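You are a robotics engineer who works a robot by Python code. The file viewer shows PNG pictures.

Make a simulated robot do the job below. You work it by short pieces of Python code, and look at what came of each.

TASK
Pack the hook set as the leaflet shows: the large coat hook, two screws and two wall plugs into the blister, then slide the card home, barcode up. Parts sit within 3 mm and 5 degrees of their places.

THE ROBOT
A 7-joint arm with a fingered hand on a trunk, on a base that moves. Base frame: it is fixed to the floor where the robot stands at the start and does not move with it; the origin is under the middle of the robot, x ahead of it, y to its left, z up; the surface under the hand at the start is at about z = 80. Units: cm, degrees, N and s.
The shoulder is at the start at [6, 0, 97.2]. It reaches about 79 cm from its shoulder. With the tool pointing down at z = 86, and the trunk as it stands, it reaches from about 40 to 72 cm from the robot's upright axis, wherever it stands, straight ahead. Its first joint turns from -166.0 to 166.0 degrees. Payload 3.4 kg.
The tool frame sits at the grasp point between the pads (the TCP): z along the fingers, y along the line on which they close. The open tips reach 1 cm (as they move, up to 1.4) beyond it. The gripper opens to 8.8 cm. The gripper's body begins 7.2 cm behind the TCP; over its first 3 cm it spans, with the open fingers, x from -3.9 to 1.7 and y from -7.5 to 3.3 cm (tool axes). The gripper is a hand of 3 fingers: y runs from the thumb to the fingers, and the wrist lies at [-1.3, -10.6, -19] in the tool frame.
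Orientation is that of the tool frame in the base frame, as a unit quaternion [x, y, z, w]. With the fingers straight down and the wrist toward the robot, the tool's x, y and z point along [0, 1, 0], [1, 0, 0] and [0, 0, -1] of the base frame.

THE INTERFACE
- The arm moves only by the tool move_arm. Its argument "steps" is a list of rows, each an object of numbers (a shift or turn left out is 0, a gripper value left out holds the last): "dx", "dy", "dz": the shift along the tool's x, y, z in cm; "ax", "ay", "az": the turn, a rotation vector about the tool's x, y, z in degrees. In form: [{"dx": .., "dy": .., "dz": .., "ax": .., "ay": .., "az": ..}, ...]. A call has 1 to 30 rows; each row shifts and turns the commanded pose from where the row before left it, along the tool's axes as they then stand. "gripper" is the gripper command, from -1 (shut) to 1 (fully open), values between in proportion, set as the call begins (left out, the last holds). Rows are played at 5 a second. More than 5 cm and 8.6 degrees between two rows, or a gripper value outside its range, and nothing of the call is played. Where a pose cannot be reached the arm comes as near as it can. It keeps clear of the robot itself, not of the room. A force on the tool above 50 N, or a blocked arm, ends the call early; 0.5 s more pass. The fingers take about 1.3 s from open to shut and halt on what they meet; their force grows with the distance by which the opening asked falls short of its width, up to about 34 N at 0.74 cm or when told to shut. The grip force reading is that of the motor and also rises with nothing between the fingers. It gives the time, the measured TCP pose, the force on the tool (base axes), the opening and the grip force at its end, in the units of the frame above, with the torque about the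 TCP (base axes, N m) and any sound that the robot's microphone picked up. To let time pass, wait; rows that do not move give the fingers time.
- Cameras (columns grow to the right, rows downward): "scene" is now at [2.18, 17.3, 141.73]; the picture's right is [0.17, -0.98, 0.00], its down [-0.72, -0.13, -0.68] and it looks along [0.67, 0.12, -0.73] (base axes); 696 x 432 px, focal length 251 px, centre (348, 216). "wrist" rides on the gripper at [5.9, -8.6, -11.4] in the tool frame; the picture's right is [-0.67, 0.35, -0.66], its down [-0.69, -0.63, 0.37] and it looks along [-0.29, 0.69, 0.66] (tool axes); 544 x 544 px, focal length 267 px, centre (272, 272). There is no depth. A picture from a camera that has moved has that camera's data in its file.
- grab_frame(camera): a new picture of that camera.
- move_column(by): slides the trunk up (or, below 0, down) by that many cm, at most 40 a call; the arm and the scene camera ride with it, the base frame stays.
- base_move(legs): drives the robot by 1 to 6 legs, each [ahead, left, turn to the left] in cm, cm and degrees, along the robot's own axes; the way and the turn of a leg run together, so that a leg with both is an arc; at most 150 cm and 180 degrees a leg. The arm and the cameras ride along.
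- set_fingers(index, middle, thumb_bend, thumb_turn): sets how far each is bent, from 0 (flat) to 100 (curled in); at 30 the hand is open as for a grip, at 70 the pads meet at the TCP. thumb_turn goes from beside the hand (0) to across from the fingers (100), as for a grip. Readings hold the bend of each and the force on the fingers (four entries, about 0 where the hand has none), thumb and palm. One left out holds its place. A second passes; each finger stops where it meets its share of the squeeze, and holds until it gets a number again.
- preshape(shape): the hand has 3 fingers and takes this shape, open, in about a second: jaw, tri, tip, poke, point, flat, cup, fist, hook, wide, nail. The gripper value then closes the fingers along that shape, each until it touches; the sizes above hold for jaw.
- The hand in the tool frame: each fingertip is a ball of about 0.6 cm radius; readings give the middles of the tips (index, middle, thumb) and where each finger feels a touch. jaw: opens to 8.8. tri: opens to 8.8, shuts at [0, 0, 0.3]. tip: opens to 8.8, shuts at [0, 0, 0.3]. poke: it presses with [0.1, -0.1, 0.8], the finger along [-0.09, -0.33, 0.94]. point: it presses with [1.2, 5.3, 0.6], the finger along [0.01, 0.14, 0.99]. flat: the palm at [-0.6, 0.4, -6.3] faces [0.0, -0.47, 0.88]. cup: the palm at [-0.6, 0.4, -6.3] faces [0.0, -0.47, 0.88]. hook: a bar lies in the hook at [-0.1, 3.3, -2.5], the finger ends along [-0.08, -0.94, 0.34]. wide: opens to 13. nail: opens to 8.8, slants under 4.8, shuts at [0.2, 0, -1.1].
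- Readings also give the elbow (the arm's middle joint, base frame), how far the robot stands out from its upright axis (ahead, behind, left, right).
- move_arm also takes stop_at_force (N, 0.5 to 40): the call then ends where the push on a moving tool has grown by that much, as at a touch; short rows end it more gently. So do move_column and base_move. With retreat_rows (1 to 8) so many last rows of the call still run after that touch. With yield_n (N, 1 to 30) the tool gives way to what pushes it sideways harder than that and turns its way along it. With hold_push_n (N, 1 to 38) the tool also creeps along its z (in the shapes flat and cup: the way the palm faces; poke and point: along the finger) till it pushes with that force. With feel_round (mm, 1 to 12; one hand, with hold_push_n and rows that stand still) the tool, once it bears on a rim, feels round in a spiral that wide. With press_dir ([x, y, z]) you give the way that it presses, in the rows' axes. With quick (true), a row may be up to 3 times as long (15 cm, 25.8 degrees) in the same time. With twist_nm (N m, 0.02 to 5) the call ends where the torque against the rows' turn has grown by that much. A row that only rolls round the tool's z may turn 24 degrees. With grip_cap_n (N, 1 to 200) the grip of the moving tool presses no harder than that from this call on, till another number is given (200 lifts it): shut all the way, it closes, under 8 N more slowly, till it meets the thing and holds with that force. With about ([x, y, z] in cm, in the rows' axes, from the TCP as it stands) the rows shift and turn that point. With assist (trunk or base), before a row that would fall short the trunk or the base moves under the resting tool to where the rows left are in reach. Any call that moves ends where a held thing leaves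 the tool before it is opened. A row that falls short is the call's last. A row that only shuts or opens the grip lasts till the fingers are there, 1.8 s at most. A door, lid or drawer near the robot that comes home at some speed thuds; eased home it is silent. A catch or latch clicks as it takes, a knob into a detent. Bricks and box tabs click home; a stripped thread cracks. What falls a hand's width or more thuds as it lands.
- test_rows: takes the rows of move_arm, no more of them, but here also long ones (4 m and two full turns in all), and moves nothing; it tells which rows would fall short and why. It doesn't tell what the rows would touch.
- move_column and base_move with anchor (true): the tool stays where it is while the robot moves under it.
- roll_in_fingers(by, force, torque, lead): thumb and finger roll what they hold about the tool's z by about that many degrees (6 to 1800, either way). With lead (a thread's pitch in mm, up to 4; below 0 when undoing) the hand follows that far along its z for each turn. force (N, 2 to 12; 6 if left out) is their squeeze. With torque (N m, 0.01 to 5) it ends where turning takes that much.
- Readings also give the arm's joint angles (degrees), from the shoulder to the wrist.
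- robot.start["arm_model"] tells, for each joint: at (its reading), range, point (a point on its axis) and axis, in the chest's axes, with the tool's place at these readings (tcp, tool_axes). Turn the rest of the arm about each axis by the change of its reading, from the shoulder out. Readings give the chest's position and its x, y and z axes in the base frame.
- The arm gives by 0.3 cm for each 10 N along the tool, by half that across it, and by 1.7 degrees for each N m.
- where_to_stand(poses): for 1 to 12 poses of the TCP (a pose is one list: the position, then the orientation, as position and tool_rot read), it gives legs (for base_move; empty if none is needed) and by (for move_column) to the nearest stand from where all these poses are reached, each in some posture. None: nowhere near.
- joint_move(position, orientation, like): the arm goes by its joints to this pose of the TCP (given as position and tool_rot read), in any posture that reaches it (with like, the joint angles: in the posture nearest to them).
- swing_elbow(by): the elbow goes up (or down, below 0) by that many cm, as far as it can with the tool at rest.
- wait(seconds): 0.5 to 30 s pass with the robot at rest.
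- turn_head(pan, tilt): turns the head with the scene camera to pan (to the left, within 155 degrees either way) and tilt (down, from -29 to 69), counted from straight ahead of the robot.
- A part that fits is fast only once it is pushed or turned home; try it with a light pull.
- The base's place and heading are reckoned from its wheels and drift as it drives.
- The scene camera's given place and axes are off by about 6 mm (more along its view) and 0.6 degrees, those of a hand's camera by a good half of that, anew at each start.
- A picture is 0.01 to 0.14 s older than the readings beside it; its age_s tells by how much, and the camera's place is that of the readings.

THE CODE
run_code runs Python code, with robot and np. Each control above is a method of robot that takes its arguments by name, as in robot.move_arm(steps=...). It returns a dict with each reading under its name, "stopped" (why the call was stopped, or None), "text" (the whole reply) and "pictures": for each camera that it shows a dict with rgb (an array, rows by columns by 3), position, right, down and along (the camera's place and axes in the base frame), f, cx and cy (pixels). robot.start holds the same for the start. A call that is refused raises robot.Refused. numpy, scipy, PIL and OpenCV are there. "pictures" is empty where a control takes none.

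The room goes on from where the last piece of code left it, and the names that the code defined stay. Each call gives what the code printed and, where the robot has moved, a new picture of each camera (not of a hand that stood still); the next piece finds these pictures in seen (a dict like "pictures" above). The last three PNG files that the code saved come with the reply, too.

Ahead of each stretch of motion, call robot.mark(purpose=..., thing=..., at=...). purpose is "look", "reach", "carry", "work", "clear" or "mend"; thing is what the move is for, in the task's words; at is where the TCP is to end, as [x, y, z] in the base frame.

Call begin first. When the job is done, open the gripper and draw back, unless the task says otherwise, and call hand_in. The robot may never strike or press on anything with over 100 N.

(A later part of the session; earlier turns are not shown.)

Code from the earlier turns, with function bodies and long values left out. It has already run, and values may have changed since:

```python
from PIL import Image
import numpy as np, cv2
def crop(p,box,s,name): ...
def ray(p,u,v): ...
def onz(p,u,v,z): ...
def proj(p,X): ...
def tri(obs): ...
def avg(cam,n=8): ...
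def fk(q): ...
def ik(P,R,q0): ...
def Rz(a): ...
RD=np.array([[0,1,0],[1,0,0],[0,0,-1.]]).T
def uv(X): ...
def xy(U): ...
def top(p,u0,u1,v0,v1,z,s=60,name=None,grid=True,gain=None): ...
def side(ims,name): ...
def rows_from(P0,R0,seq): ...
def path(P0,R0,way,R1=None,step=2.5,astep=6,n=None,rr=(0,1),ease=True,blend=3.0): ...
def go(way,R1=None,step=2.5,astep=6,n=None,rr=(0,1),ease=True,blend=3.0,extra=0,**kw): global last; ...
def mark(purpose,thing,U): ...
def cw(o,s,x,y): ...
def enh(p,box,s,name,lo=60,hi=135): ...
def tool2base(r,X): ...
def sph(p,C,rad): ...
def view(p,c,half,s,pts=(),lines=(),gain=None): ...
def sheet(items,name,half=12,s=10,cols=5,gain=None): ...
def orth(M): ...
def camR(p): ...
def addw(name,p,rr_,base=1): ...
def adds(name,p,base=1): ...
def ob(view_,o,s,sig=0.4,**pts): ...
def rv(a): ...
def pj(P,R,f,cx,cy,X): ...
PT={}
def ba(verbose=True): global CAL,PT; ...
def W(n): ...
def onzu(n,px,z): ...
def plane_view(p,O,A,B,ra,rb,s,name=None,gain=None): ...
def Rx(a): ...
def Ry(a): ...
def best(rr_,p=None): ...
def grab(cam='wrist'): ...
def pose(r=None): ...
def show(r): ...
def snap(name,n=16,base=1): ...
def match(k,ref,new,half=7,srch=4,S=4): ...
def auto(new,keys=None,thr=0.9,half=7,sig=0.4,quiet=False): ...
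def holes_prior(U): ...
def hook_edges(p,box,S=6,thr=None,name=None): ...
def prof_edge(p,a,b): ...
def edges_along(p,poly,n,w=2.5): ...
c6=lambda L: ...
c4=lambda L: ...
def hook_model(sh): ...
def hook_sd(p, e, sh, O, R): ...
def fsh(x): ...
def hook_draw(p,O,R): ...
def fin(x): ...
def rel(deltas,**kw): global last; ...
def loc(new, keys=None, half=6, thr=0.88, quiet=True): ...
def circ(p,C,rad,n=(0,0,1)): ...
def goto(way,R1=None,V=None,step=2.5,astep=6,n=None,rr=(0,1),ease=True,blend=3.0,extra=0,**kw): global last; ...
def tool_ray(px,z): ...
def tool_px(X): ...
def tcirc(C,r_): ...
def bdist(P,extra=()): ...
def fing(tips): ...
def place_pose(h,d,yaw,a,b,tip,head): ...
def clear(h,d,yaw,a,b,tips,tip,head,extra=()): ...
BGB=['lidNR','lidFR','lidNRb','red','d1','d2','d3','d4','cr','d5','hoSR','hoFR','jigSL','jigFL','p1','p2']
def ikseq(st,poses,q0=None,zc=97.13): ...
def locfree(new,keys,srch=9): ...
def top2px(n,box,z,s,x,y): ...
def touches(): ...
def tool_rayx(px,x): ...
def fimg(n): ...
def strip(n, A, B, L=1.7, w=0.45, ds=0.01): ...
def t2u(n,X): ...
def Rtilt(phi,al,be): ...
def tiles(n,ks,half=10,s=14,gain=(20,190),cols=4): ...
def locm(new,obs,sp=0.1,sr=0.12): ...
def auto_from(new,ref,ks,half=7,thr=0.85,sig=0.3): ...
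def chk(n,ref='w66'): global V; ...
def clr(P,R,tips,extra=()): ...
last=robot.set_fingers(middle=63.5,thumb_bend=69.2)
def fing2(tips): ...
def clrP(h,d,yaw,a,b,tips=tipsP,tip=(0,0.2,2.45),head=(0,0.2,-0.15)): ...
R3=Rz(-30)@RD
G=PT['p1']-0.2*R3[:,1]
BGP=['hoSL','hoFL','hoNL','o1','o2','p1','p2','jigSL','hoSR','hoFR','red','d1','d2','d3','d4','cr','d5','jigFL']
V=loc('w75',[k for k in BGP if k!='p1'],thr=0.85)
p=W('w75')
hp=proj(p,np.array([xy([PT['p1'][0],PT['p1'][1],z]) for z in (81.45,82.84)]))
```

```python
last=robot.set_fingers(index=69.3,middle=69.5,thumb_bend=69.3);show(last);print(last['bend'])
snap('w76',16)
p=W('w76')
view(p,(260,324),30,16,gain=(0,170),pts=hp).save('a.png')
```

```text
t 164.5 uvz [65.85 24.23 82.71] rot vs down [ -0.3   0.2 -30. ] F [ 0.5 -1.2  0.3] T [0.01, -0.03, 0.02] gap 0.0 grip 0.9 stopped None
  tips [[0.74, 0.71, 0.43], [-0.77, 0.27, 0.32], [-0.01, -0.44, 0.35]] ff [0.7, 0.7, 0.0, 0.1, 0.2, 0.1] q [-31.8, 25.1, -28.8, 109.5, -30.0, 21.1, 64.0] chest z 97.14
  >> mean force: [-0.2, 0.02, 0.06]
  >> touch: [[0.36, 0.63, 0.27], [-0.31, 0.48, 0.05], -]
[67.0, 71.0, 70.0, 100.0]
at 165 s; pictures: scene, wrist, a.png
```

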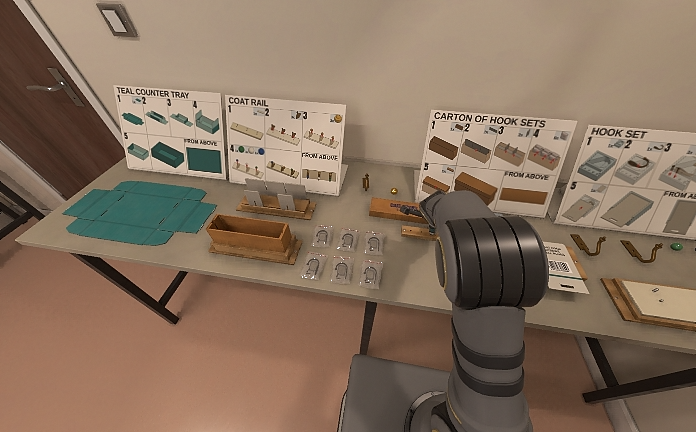

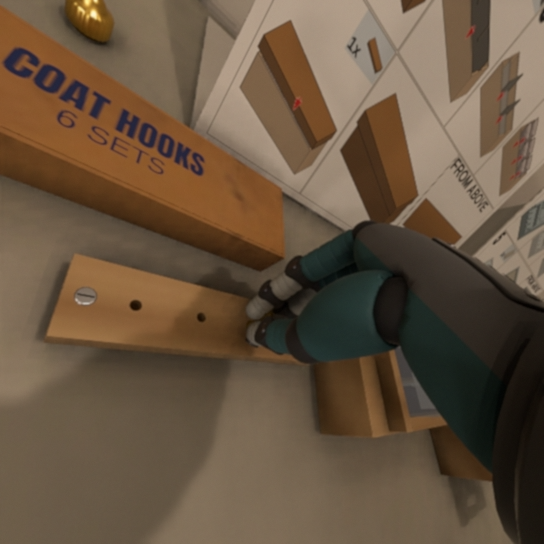

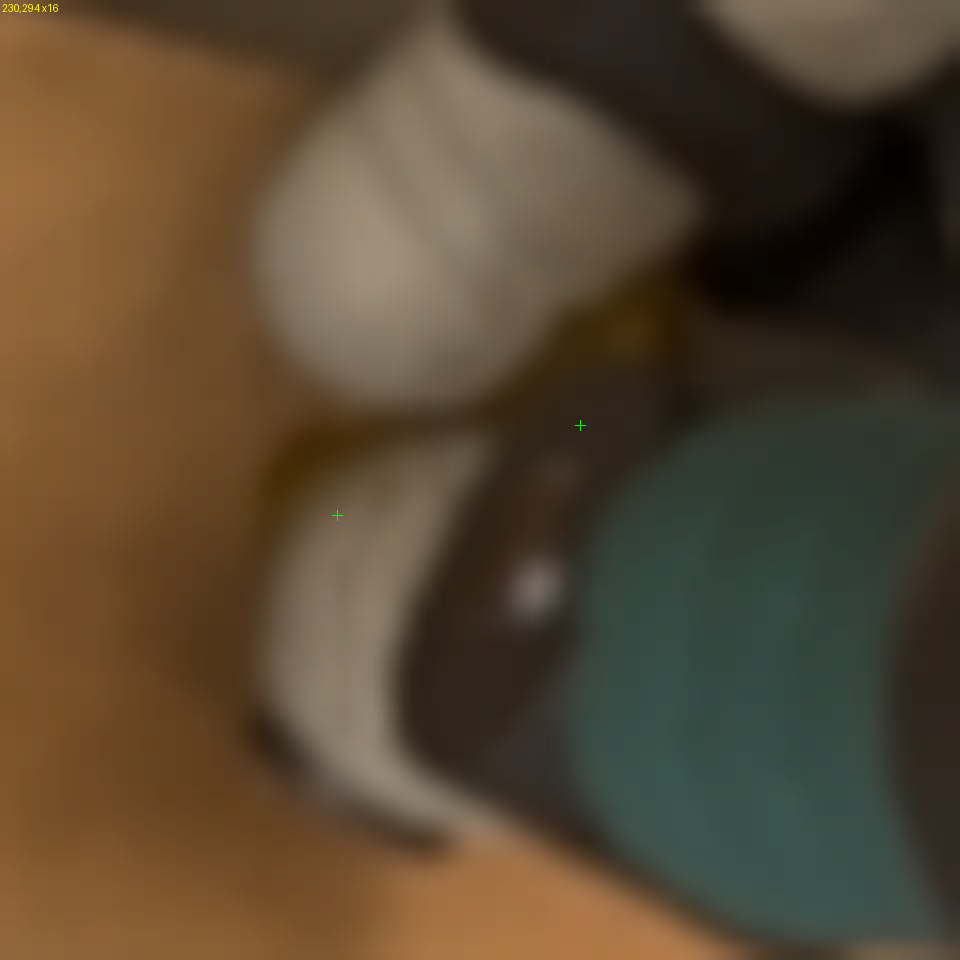

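```python
mark('mend','wall plug',[65.95,24.23,82.7])
last=robot.move_arm(steps=[dict(dx=0.03,dy=0.04),dict(dx=0.03,dy=0.04),dict(dx=0.0)],gripper=-0.78);show(last);print(last['bend'])
snap('w77',12);V=loc('w77',[k for k in BGP if k!='p1'],thr=0.85)
print(V['Rt'].T@(PT['p1']-V['tcp']))
p=W('w77');hp=proj(p,np.array([xy([PT['p1'][0],PT['p1'][1],z]) for z in (81.45,82.84)]))
view(p,(260,324),30,16,gain=(0,170),pts=hp).save('a.png')
```

```text
t 166.3 uvz [66.04 24.22 82.78] rot vs down [ -0.3   0.1 -30.1] F [-0.4  0.3 -0.5] T [-0.04, -0.03, -0.01] gap 0.93 grip 0.0 stopped None
  tips [[0.81, 1.04, 0.33], [-0.73, 1.07, 0.38], [0.04, -1.14, 0.29]] ff [0.0, 0.0, 0.0, 0.0, 0.0, 0.0] q [-31.5, 25.3, -28.5, 109.0, -29.7, 21.4, 63.8] chest z 97.14
[66.0, 66.0, 66.0, 100.0]
w77 tcp [66.06 24.24 82.72] n 12 cost 6.4 corr [ 0.01  0.03 -0.06 -0.03 -0.06  0.  ]
[-0.05361846  0.08255638 -0.11249459]
at 166 s; pictures: scene, wrist, a.png
```

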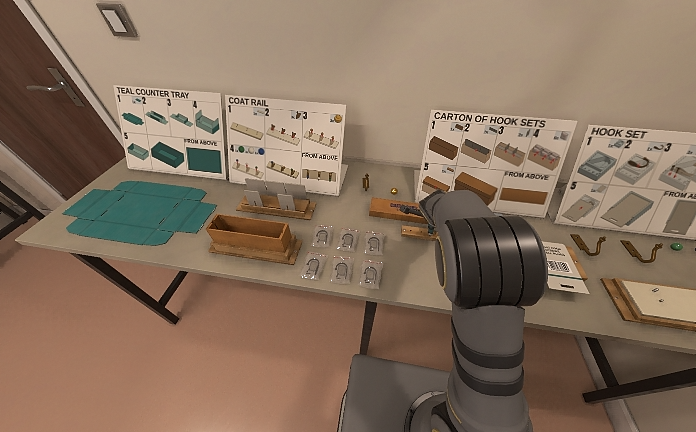

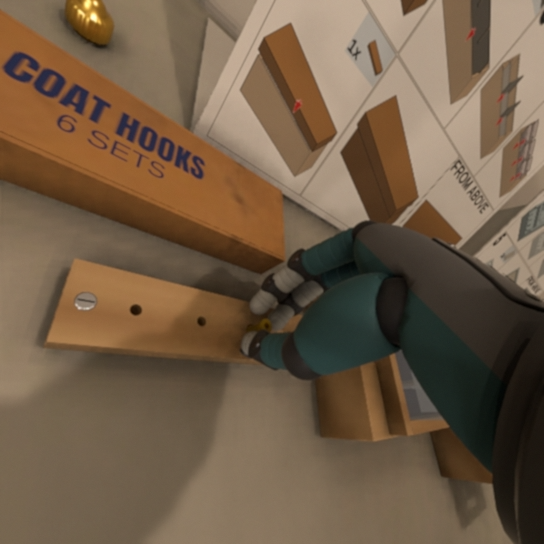

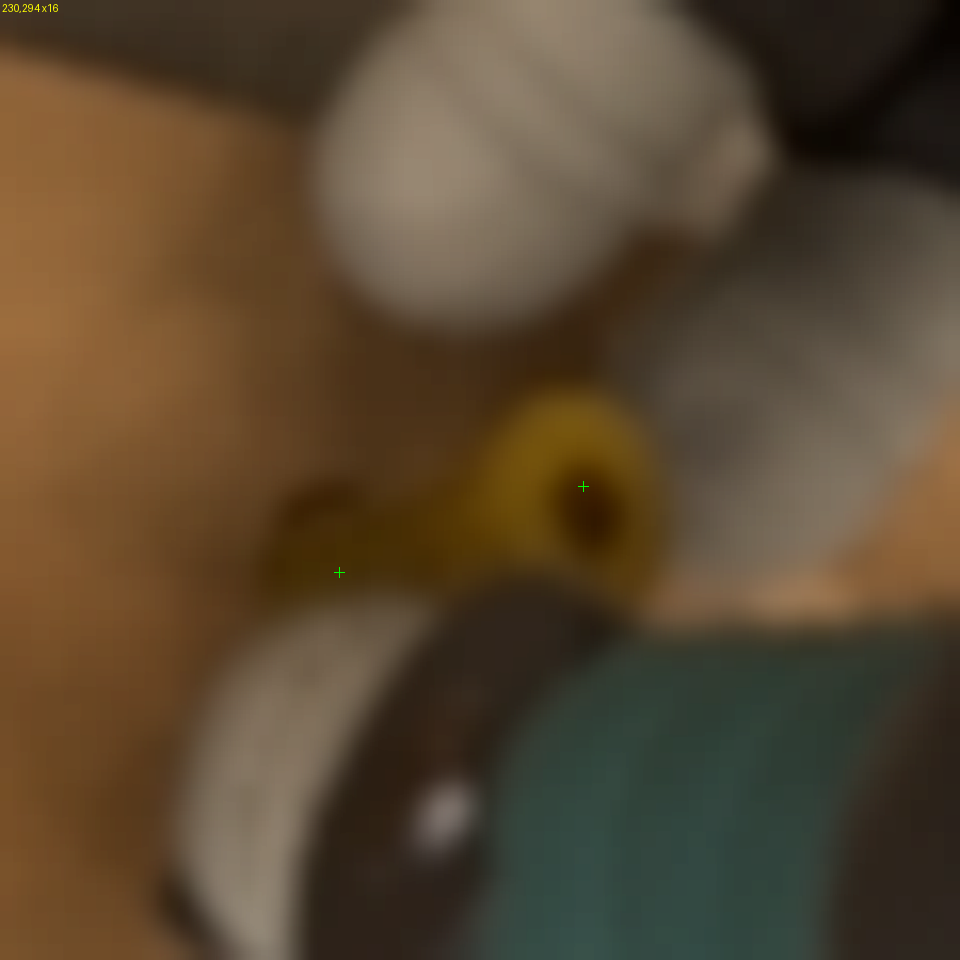

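```python
mark('reach','wall plug',[66.05,24.23,82.7])
last=robot.set_fingers(index=70.6,middle=70.8,thumb_bend=68.9);show(last);print(last['bend'])
snap('w78',16)
view(W('w78'),(260,324),30,16,gain=(0,170),pts=np.r_[hp,tool_px(np.array(last['fingertips']))]).save('a.png')
```

```text
t 167.7 uvz [66.04 24.2  82.78] rot vs down [ -0.3   0.1 -30.1] F [ 0.2  0.5 -0.4] T [-0.02, -0.03, -0.02] gap 0.27 grip 0.2 stopped None
  tips [[0.54, 0.79, 0.24], [-0.85, 0.55, 0.33], [-0.03, -0.87, 0.36]] ff [0.0, 0.0, 0.0, 0.0, 0.1, 0.0] q [-31.5, 25.3, -28.6, 109.0, -29.7, 21.4, 63.8] chest z 97.14
  >> mean force: [0.11, 0.09, 0.07]
[69.0, 70.0, 69.0, 100.0]
at 168 s; pictures: scene, wrist, a.png
```

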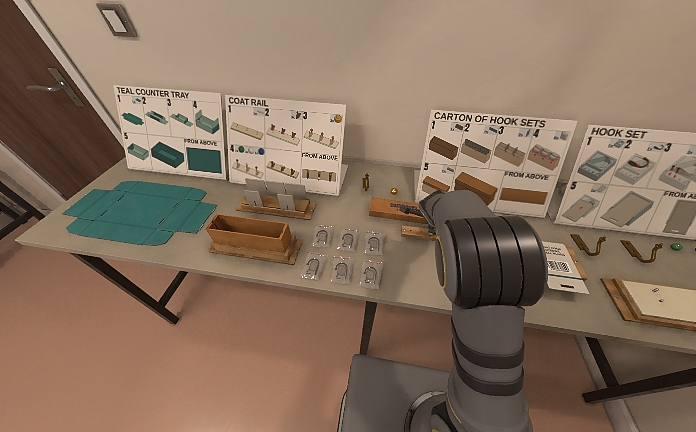

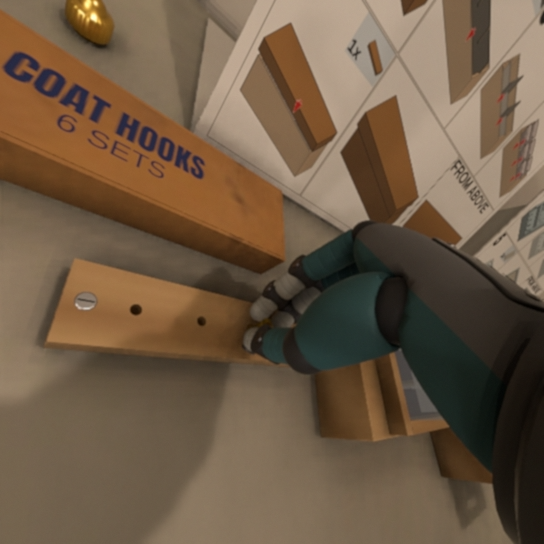

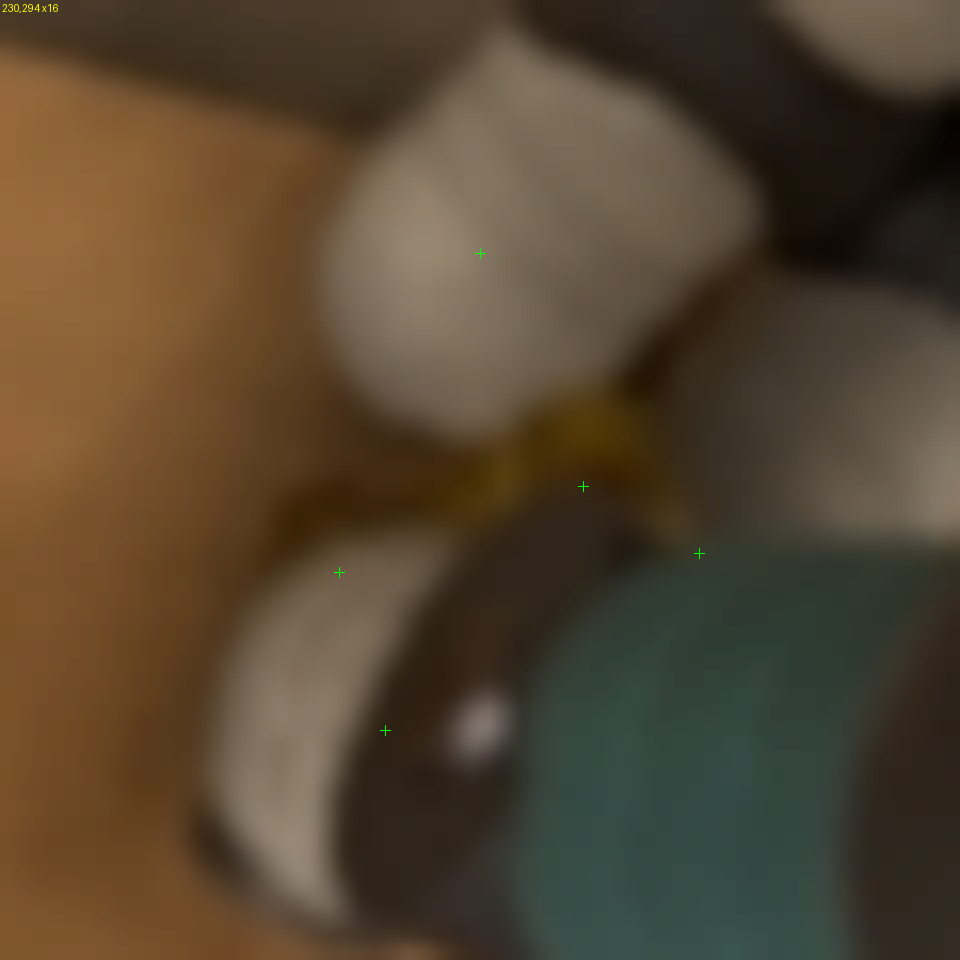

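```python
last=robot.set_fingers(index=72,middle=71.4,thumb_bend=70);show(last);print(last['bend'])
snap('w79',16)
view(W('w79'),(260,324),30,16,gain=(0,170),pts=np.r_[hp,tool_px(np.array(last['fingertips']))]).save('a.png')
```

```text
t 169.1 uvz [66.04 24.22 82.78] rot vs down [ -0.3   0.  -30.1] F [0.3 0.4 0.5] T [0.01, 0.01, -0.02] gap 0.0 grip 1.0 stopped None
  tips [[0.57, 0.12, 0.26], [-0.99, 0.52, 0.27], [-0.05, -0.86, 0.3]] ff [0.8, 0.6, 0.0, 0.0, 1.0, 0.0] q [-31.5, 25.3, -28.5, 109.0, -29.7, 21.4, 63.8] chest z 97.14
  >> mean force: [0.04, -0.01, -0.06]
  >> touch: [[-0.05, 0.01, 0.15], [-0.62, 0.14, -0.04], [-0.11, -0.31, 0.2]]
[72.0, 70.0, 70.0, 100.0]
at 169 s; pictures: scene, wrist, a.png
```

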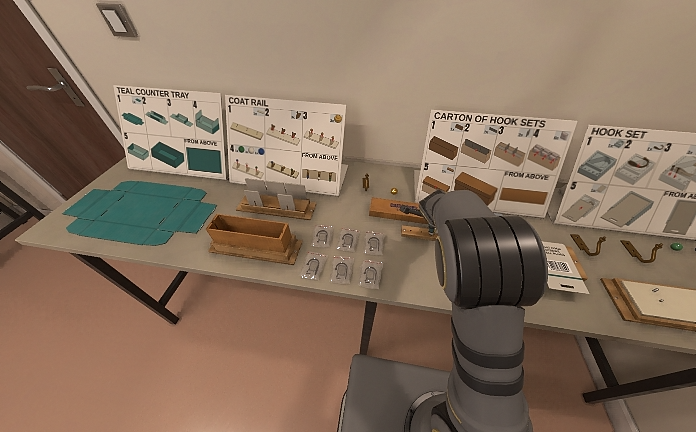

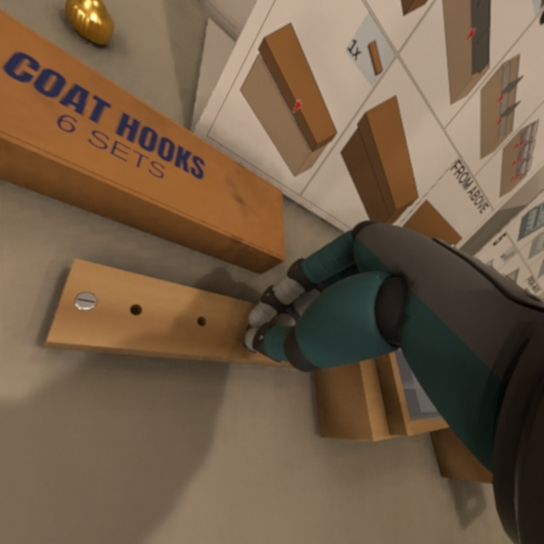

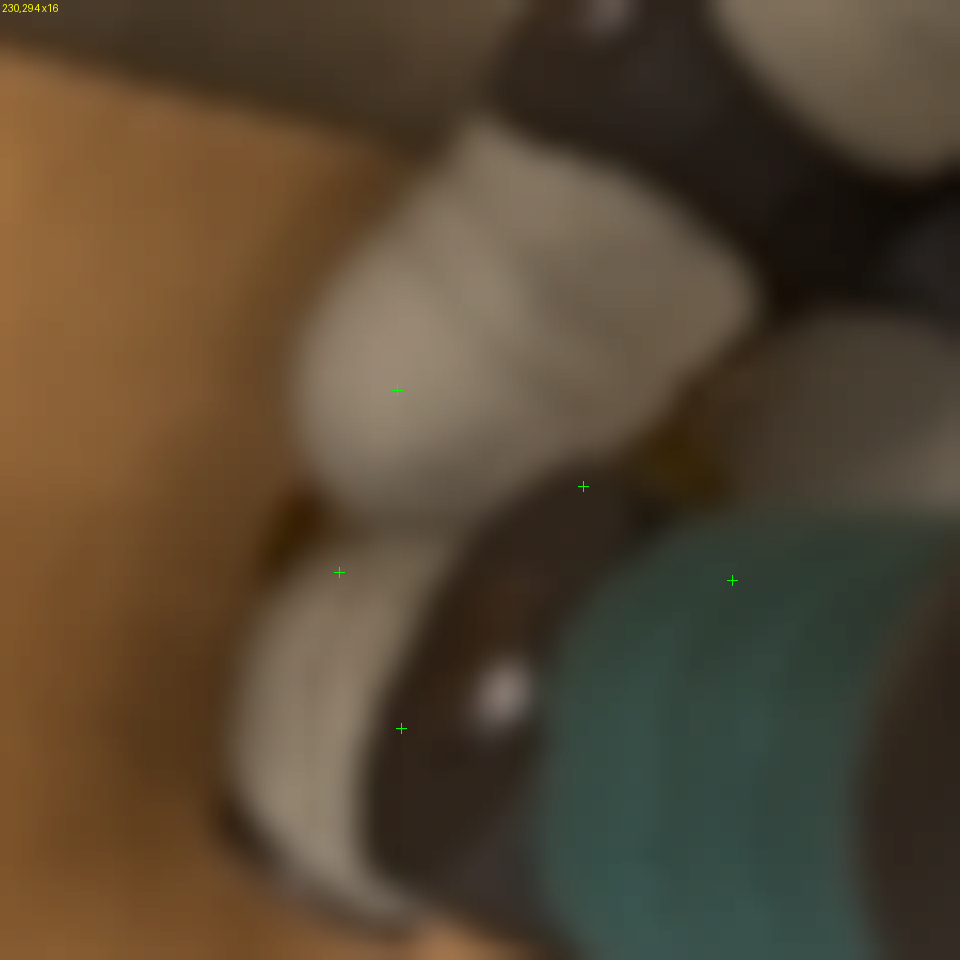

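```python
mark('carry','wall plug',[63.0,8.9,87.3])
last=robot.move_arm(steps=[dict(dx=0.13,dy=0.04,dz=-0.15),dict(dx=0.06,dy=0.05,dz=-0.35),dict(dz=-0.5),dict(dz=-0.55),dict(dz=-0.45)]);show(last)
snap('w80',20);V=loc('w80',[k for k in BGP if k!='p1'],thr=0.85)
print(V['Rt'].T@(PT['p1']-V['tcp']))
pp=tool_px(np.array([[-0.28,0.03,2.45],[-0.28,0.03,-0.1]]));print(pp)
view(W('w80'),(256,330),28,17,gain=(10,170),pts=pp).save('a.png')
```

```text
t 170.4 uvz [66.16 24.45 84.52] rot vs down [ -0.2   0.  -30. ] F [ 0.2  0.2 -0.7] T [0.02, -0.02, 0.0] gap 0.0 grip 2.3 stopped None
  tips [[0.4, 0.2, 0.1], [-0.89, 0.38, 0.2], [-0.07, -0.8, 0.24]] ff [1.9, 1.9, 0.0, 0.1, 1.0, 0.0] q [-30.9, 23.0, -27.6, 107.9, -28.9, 24.4, 61.7] chest z 97.14
  >> touch: [[0.02, 0.03, 0.13], [-0.52, 0.07, 0.11], [-0.14, -0.51, 0.24]]
w80 tcp [66.18 24.42 84.53] n 12 cost 3.8 corr [ 0.03 -0.03  0.01 -0.01 -0.05 -0.02]
[-0.26048554  0.06147054  1.69511042]
[[241.99964568 336.92343181]
 [268.7108083  327.75601545]]
at 170 s; pictures: scene, wrist, a.png
```

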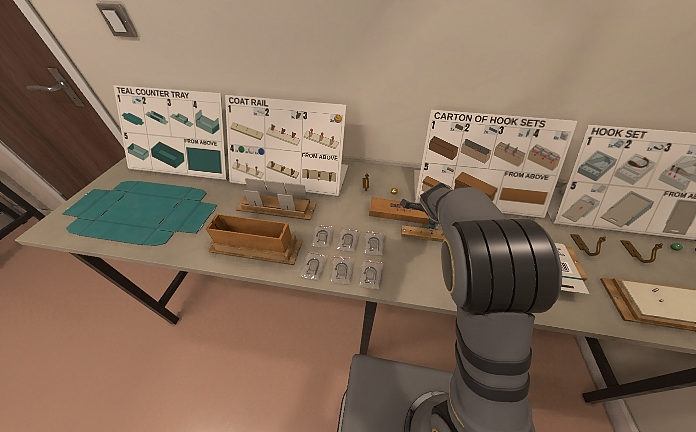

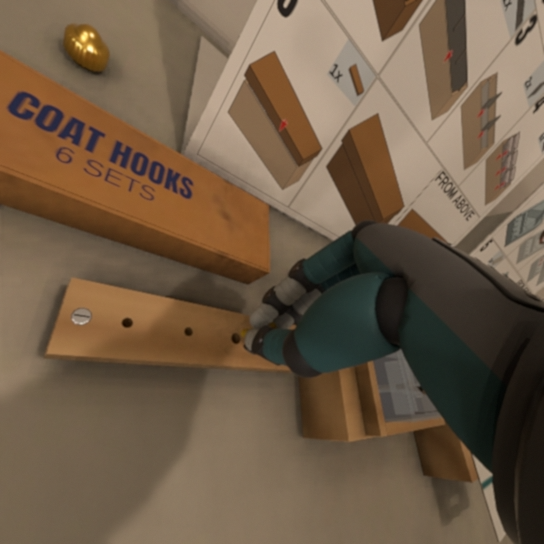

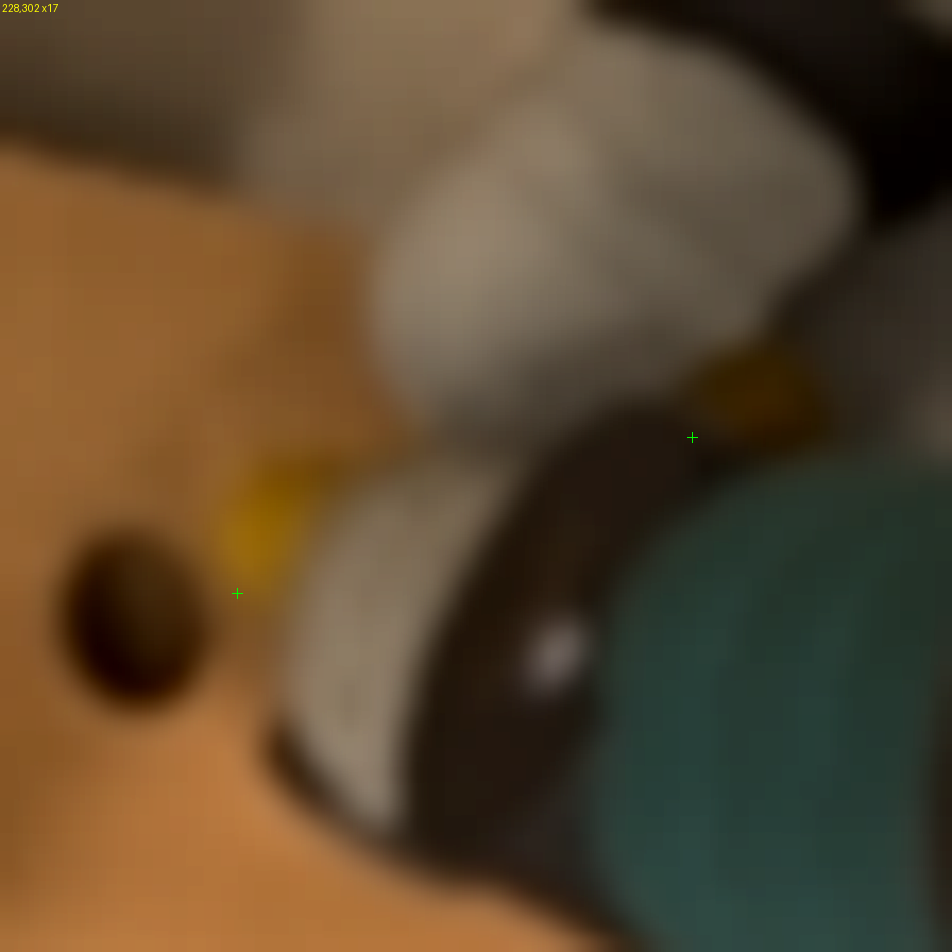

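```python
last=robot.wait(seconds=1.5);show(last);print(last['bend'])
snap('w81',20)
im=Image.new('RGB',(1200,600))
im.paste(view(W('w80'),(258,328),25,12,gain=(10,170)),(0,0))
im.paste(view(W('w81'),(258,328),25,12,gain=(10,170)),(600,0));im.save('a.png')
view(W('w81'),(244,334),14,32,gain=(30,170)).save('b.png')
```

```text
t 171.9 uvz [66.16 24.45 84.51] rot vs down [ -0.3   0.  -30. ] F [0.5 0.3 0.1] T [-0.01, -0.02, -0.01] gap 0.0 grip 2.6 stopped None
  tips [[0.4, 0.2, 0.1], [-0.89, 0.38, 0.2], [-0.07, -0.8, 0.24]] ff [2.0, 1.9, 0.0, 0.0, 1.0, 0.1] q [-30.9, 23.0, -27.6, 107.9, -28.9, 24.4, 61.7] chest z 97.14
  >> mean force: [-0.17, -0.22, -0.15]
  >> touch: [[0.03, 0.04, 0.16], [-0.51, 0.05, 0.14], [-0.2, -0.43, 0.21]]
[72.0, 71.0, 68.0, 100.0]
at 172 s; pictures: scene, wrist, a.png, b.png
```

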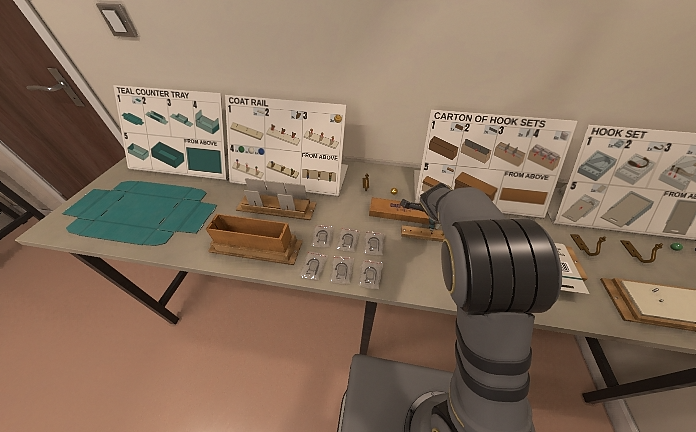

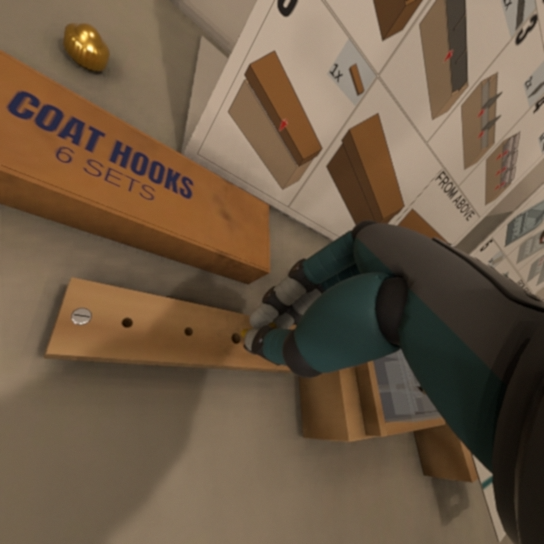

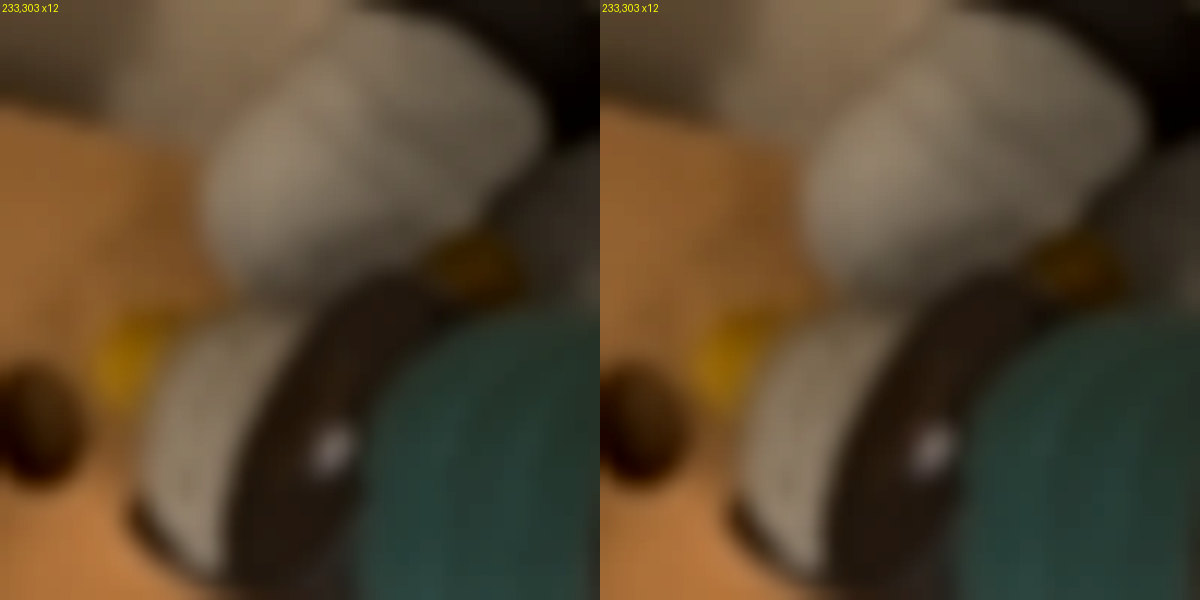

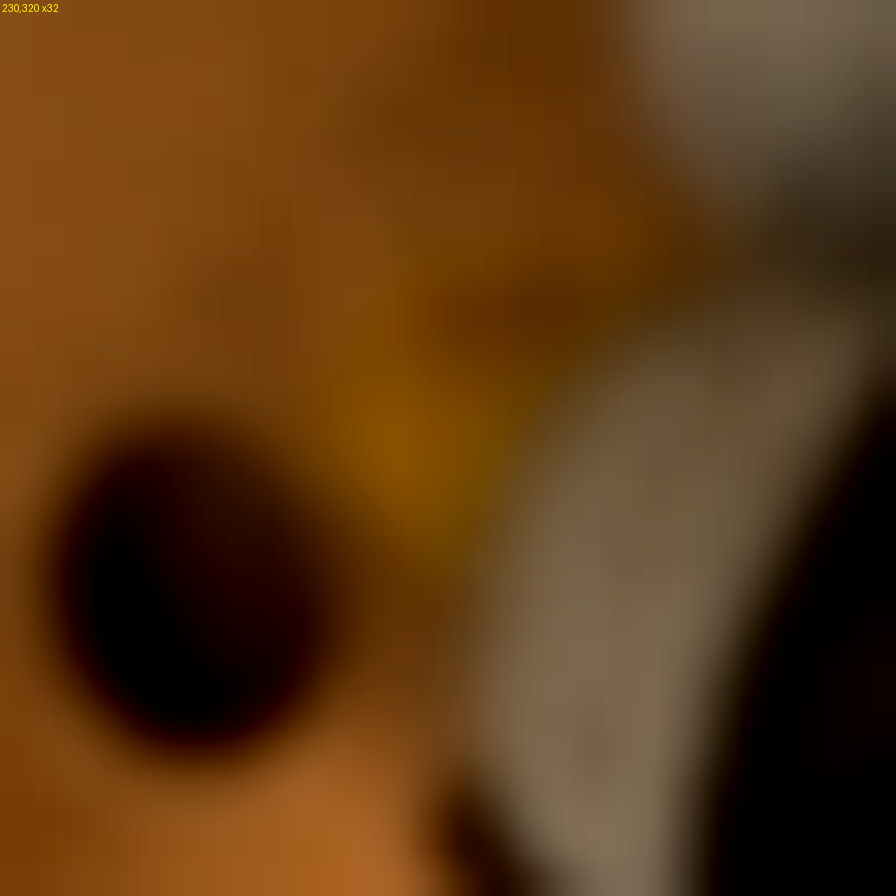

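```python
V=loc('w81',[k for k in BGP if k!='p1'],thr=0.85)
for z in (2.2,2.3,2.4): print(tool_ray((243.5,333.5),z).round(2))
tipT=tool_ray((243.5,333.5),2.32)
R3=Rz(-32)@RD
P3=PT['h3']+[0,0,0.8]-R3@tipT;print(P3)
r=goto([[66,23.8,88],[64.3,16,91.3],[P3[0],P3[1]+0.3,91.1],P3],R3,V=V,step=1.2,blend=3)
BGB2=[k for k in BGB if k not in('p1','lidNR','lidFR','lidNRb')]+['o2']
snap('w82',24);V=loc('w82',BGB2,thr=0.85)
p=W('w82');hp=proj(p,np.array([xy(PT[k]) for k in('h1','h2','h3','h4')]));print(hp)
view(p,(238,335),20,24,gain=(20,170),pts=hp).save('a.png')
view(p,(205,335),36,13,gain=(20,190),pts=np.r_[hp,proj(p,np.array([xy(PT[k]+[0,0,1.02]) for k in('h1','h2')]))]).save('b.png')
print(V['tcp']+V['Rt']@tipT-PT['h3'])
```

```text
w81 tcp [66.18 24.42 84.52] n 12 cost 3.7 corr [ 0.03 -0.02  0.01 -0.01 -0.04 -0.03]
[-0.15  0.13  2.2 ]
[-0.19  0.19  2.3 ]
[-0.24  0.25  2.4 ]
[63.09246966  9.05364859 88.99514453]
t 175.7 uvz [63.12  9.07 89.11] rot vs down [  0.4   0.4 -32. ] F [ 1.2 -0.1 -0.3] T [0.01, 0.01, 0.02] gap 0.0 grip 2.2 stopped None
  tips [[0.4, 0.2, 0.1], [-0.89, 0.38, 0.2], [-0.07, -0.8, 0.24]] ff [1.8, 1.7, 0.0, 0.0, 1.1, 0.0] q [-6.1, 13.8, -25.0, 109.6, -8.6, 22.5, 22.7] chest z 97.14
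  >> touch: [[0.02, 0.0, 0.11], [-0.42, 0.03, 0.09], [-0.24, -0.41, 0.2]]
w82 tcp [63.14  8.94 89.11] n 8 cost 3.7 corr [ 0.06 -0.12  0.   -0.02 -0.01  0.06]
[[173.22408086 330.42878208]
 [205.77321104 333.7751642 ]
 [234.05153868 336.86478652]
 [258.57502722 339.44400573]]
[ 0.03789724 -0.09311688  0.91223028]
at 176 s; pictures: scene, wrist, a.png, b.png
```

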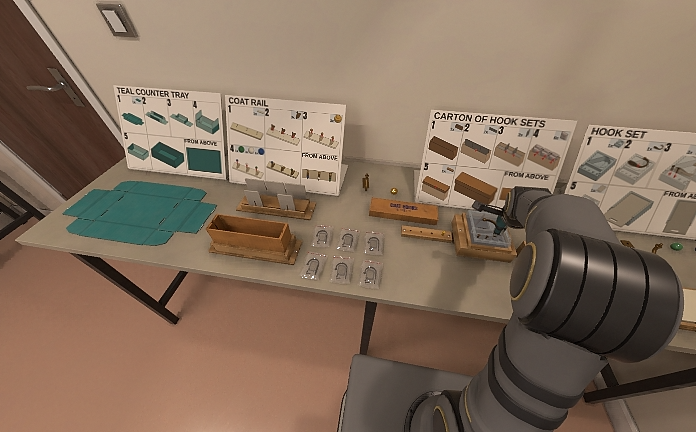

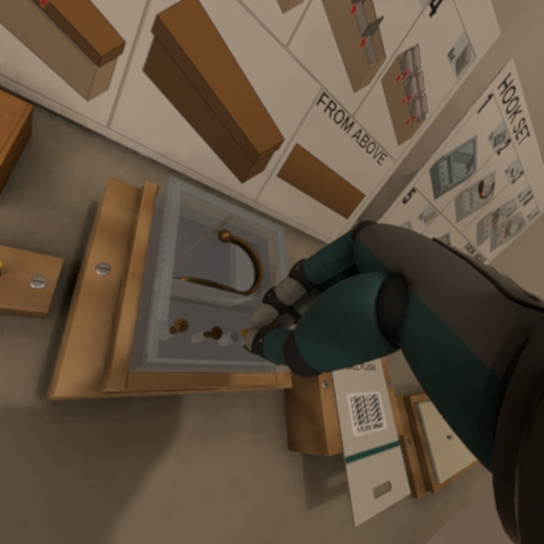

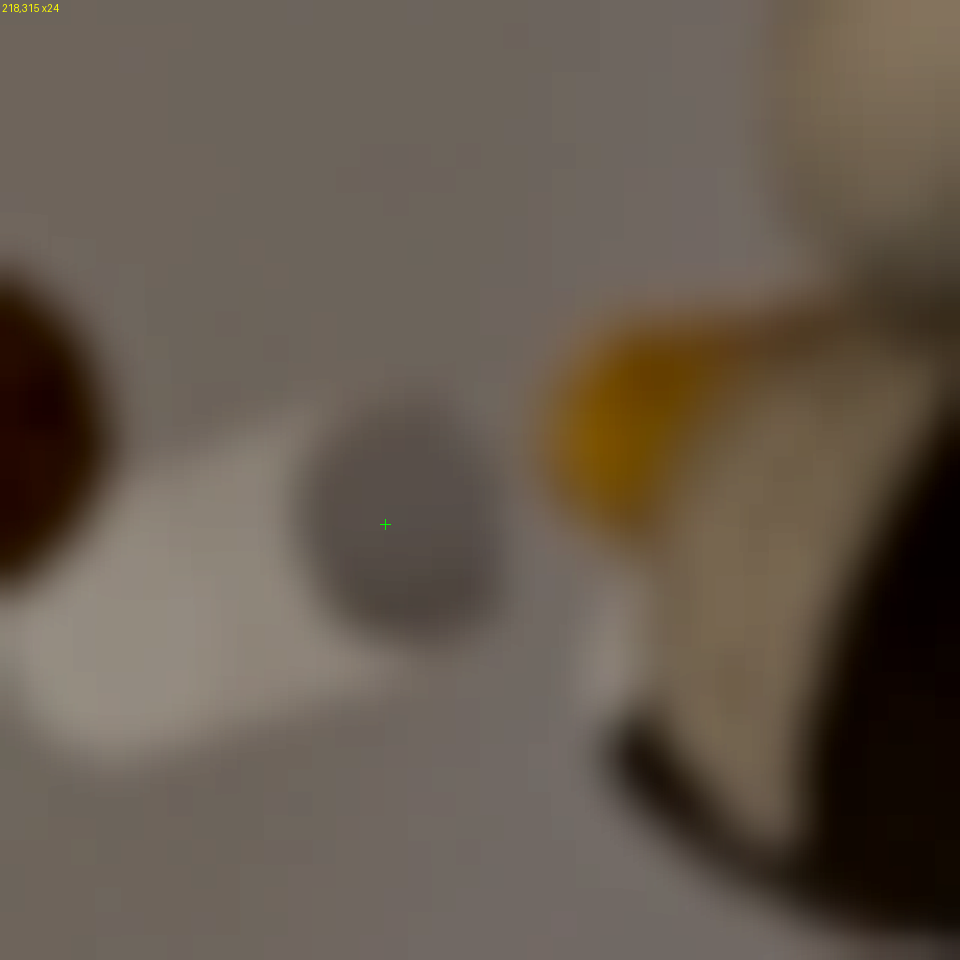

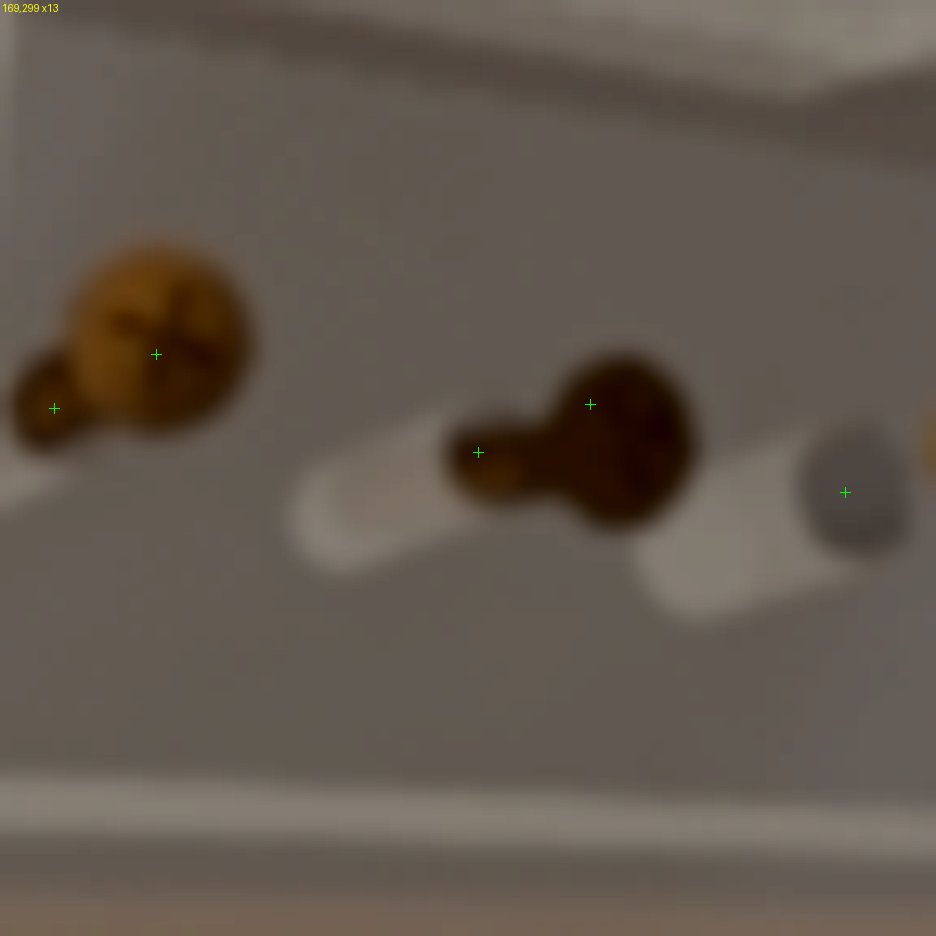

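```python
Hh=onzu('w82',(234.75,336.7),85.88);print(Hh,PT['h3'])
tipT=tool_ray((244.3,333.2),2.25);print(tipT)
d=Hh+[0,0,0.3]-(V['tcp']+V['Rt']@tipT);print(d)
r=rel([d*[0.7,0.7,0.35],d*[0.3,0.3,0.35],d*[0,0,0.3]],stop_at_force=2)
def chk2(n,ref):
    global V
    snap(n,24);V=loc(n,BGB2,thr=0.85)
    p=W(n);hp=proj(p,np.array([xy(Hh)]))
    print(V['tcp']+V['Rt']@tipT-Hh,hp)
    im=Image.new('RGB',(1200,1200))
    im.paste(view(W(ref),(270,325),15,20,gain=(0,100)),(0,0))
    im.paste(view(p,(270,325),15,20,gain=(0,100)),(600,0))
    im.paste(view(W(ref),(243,333),15,20,gain=(20,150)),(0,600))
    im.paste(view(p,(243,333),15,20,gain=(20,150),pts=hp),(600,600));im.save('a.png')
chk2('w83','w82')
```

```text
[63.17109014  8.72791988 85.88      ] [63.15672322  8.77753386 85.87514453]
[-0.20621126  0.21058704  2.25      ]
[-0.02888782  0.05447129 -0.6772593 ]
t 176.7 uvz [63.12  9.04 88.37] rot vs down [  0.3   0.1 -32.1] F [ 0.4 -0.1 -0.3] T [-0.01, 0.03, 0.01] gap 0.0 grip 2.2 stopped None
  tips [[0.4, 0.2, 0.1], [-0.89, 0.38, 0.2], [-0.07, -0.8, 0.24]] ff [1.8, 1.8, 0.0, 0.1, 1.1, 0.0] q [-5.9, 14.5, -24.9, 110.1, -8.4, 21.4, 22.8] chest z 97.14
  >> touch: [[0.06, 0.01, 0.1], [-0.53, 0.14, 0.08], [-0.17, -0.42, 0.22]]
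w83 tcp [63.14  8.94 88.42] n 8 cost 4.6 corr [ 0.04 -0.09  0.05 -0.   -0.02  0.07]
[ 0.03825731 -0.06467652  0.28889202] [[240.75280755 334.67625212]]
at 177 s; pictures: scene, wrist, a.png
```

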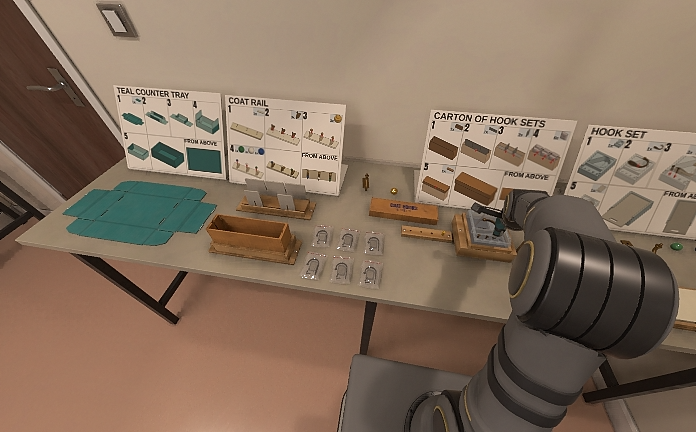

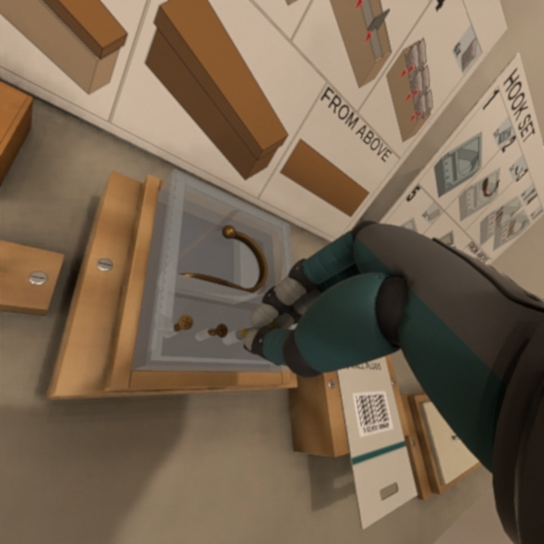

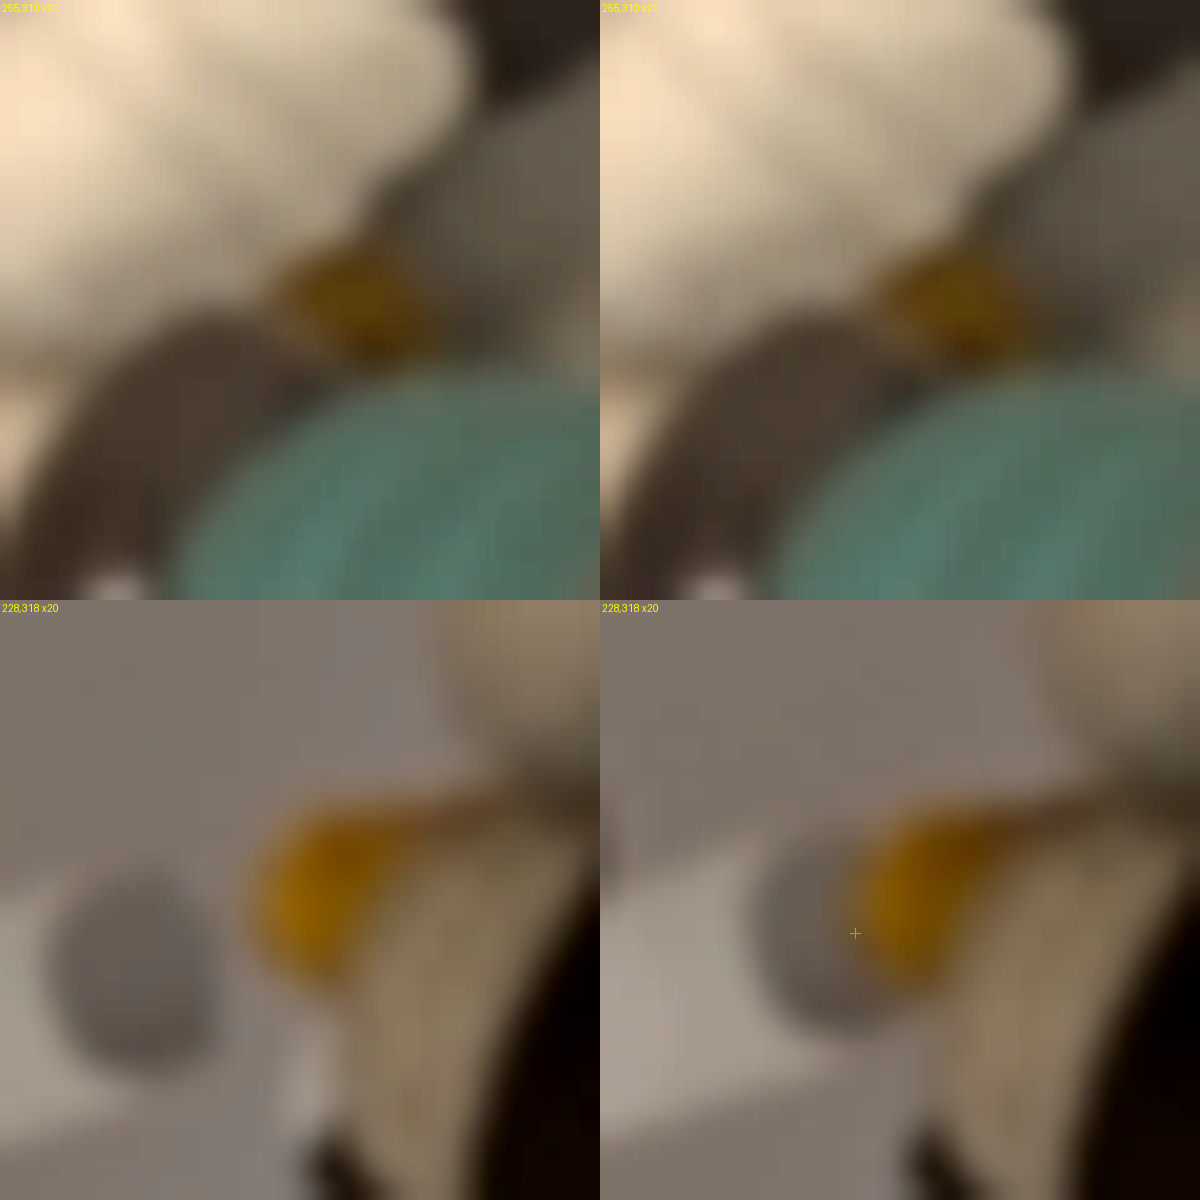

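```python
r=rel([[-0.02,0.06,-0.08],[0,0.02,-0.15],[0,0,-0.15],[0,0,-0.15],[0,0,-0.15]],stop_at_force=1.6)
chk2('w84','w83')
```

```text
t 178.1 uvz [63.05  9.18 87.81] rot vs down [  0.4   0.2 -32. ] F [0.3 0.1 0.4] T [0.01, -0.01, -0.02] gap 0.0 grip 2.1 stopped None
  tips [[0.4, 0.2, 0.1], [-0.89, 0.38, 0.2], [-0.07, -0.8, 0.24]] ff [1.8, 1.8, 0.0, 0.1, 1.0, 0.0] q [-6.2, 15.1, -25.0, 110.7, -8.6, 20.3, 23.4] chest z 97.14
  >> touch: [[-0.05, 0.02, 0.13], [-0.47, 0.14, 0.16], [-0.2, -0.42, 0.21]]
w84 tcp [63.11  9.07 87.81] n 8 cost 4.9 corr [ 0.09 -0.09  0.   -0.02 -0.01  0.06]
[ 0.01070825  0.06833106 -0.31854025] [[248.25345083 332.40432538]]
at 178 s; pictures: scene, wrist, a.png
```

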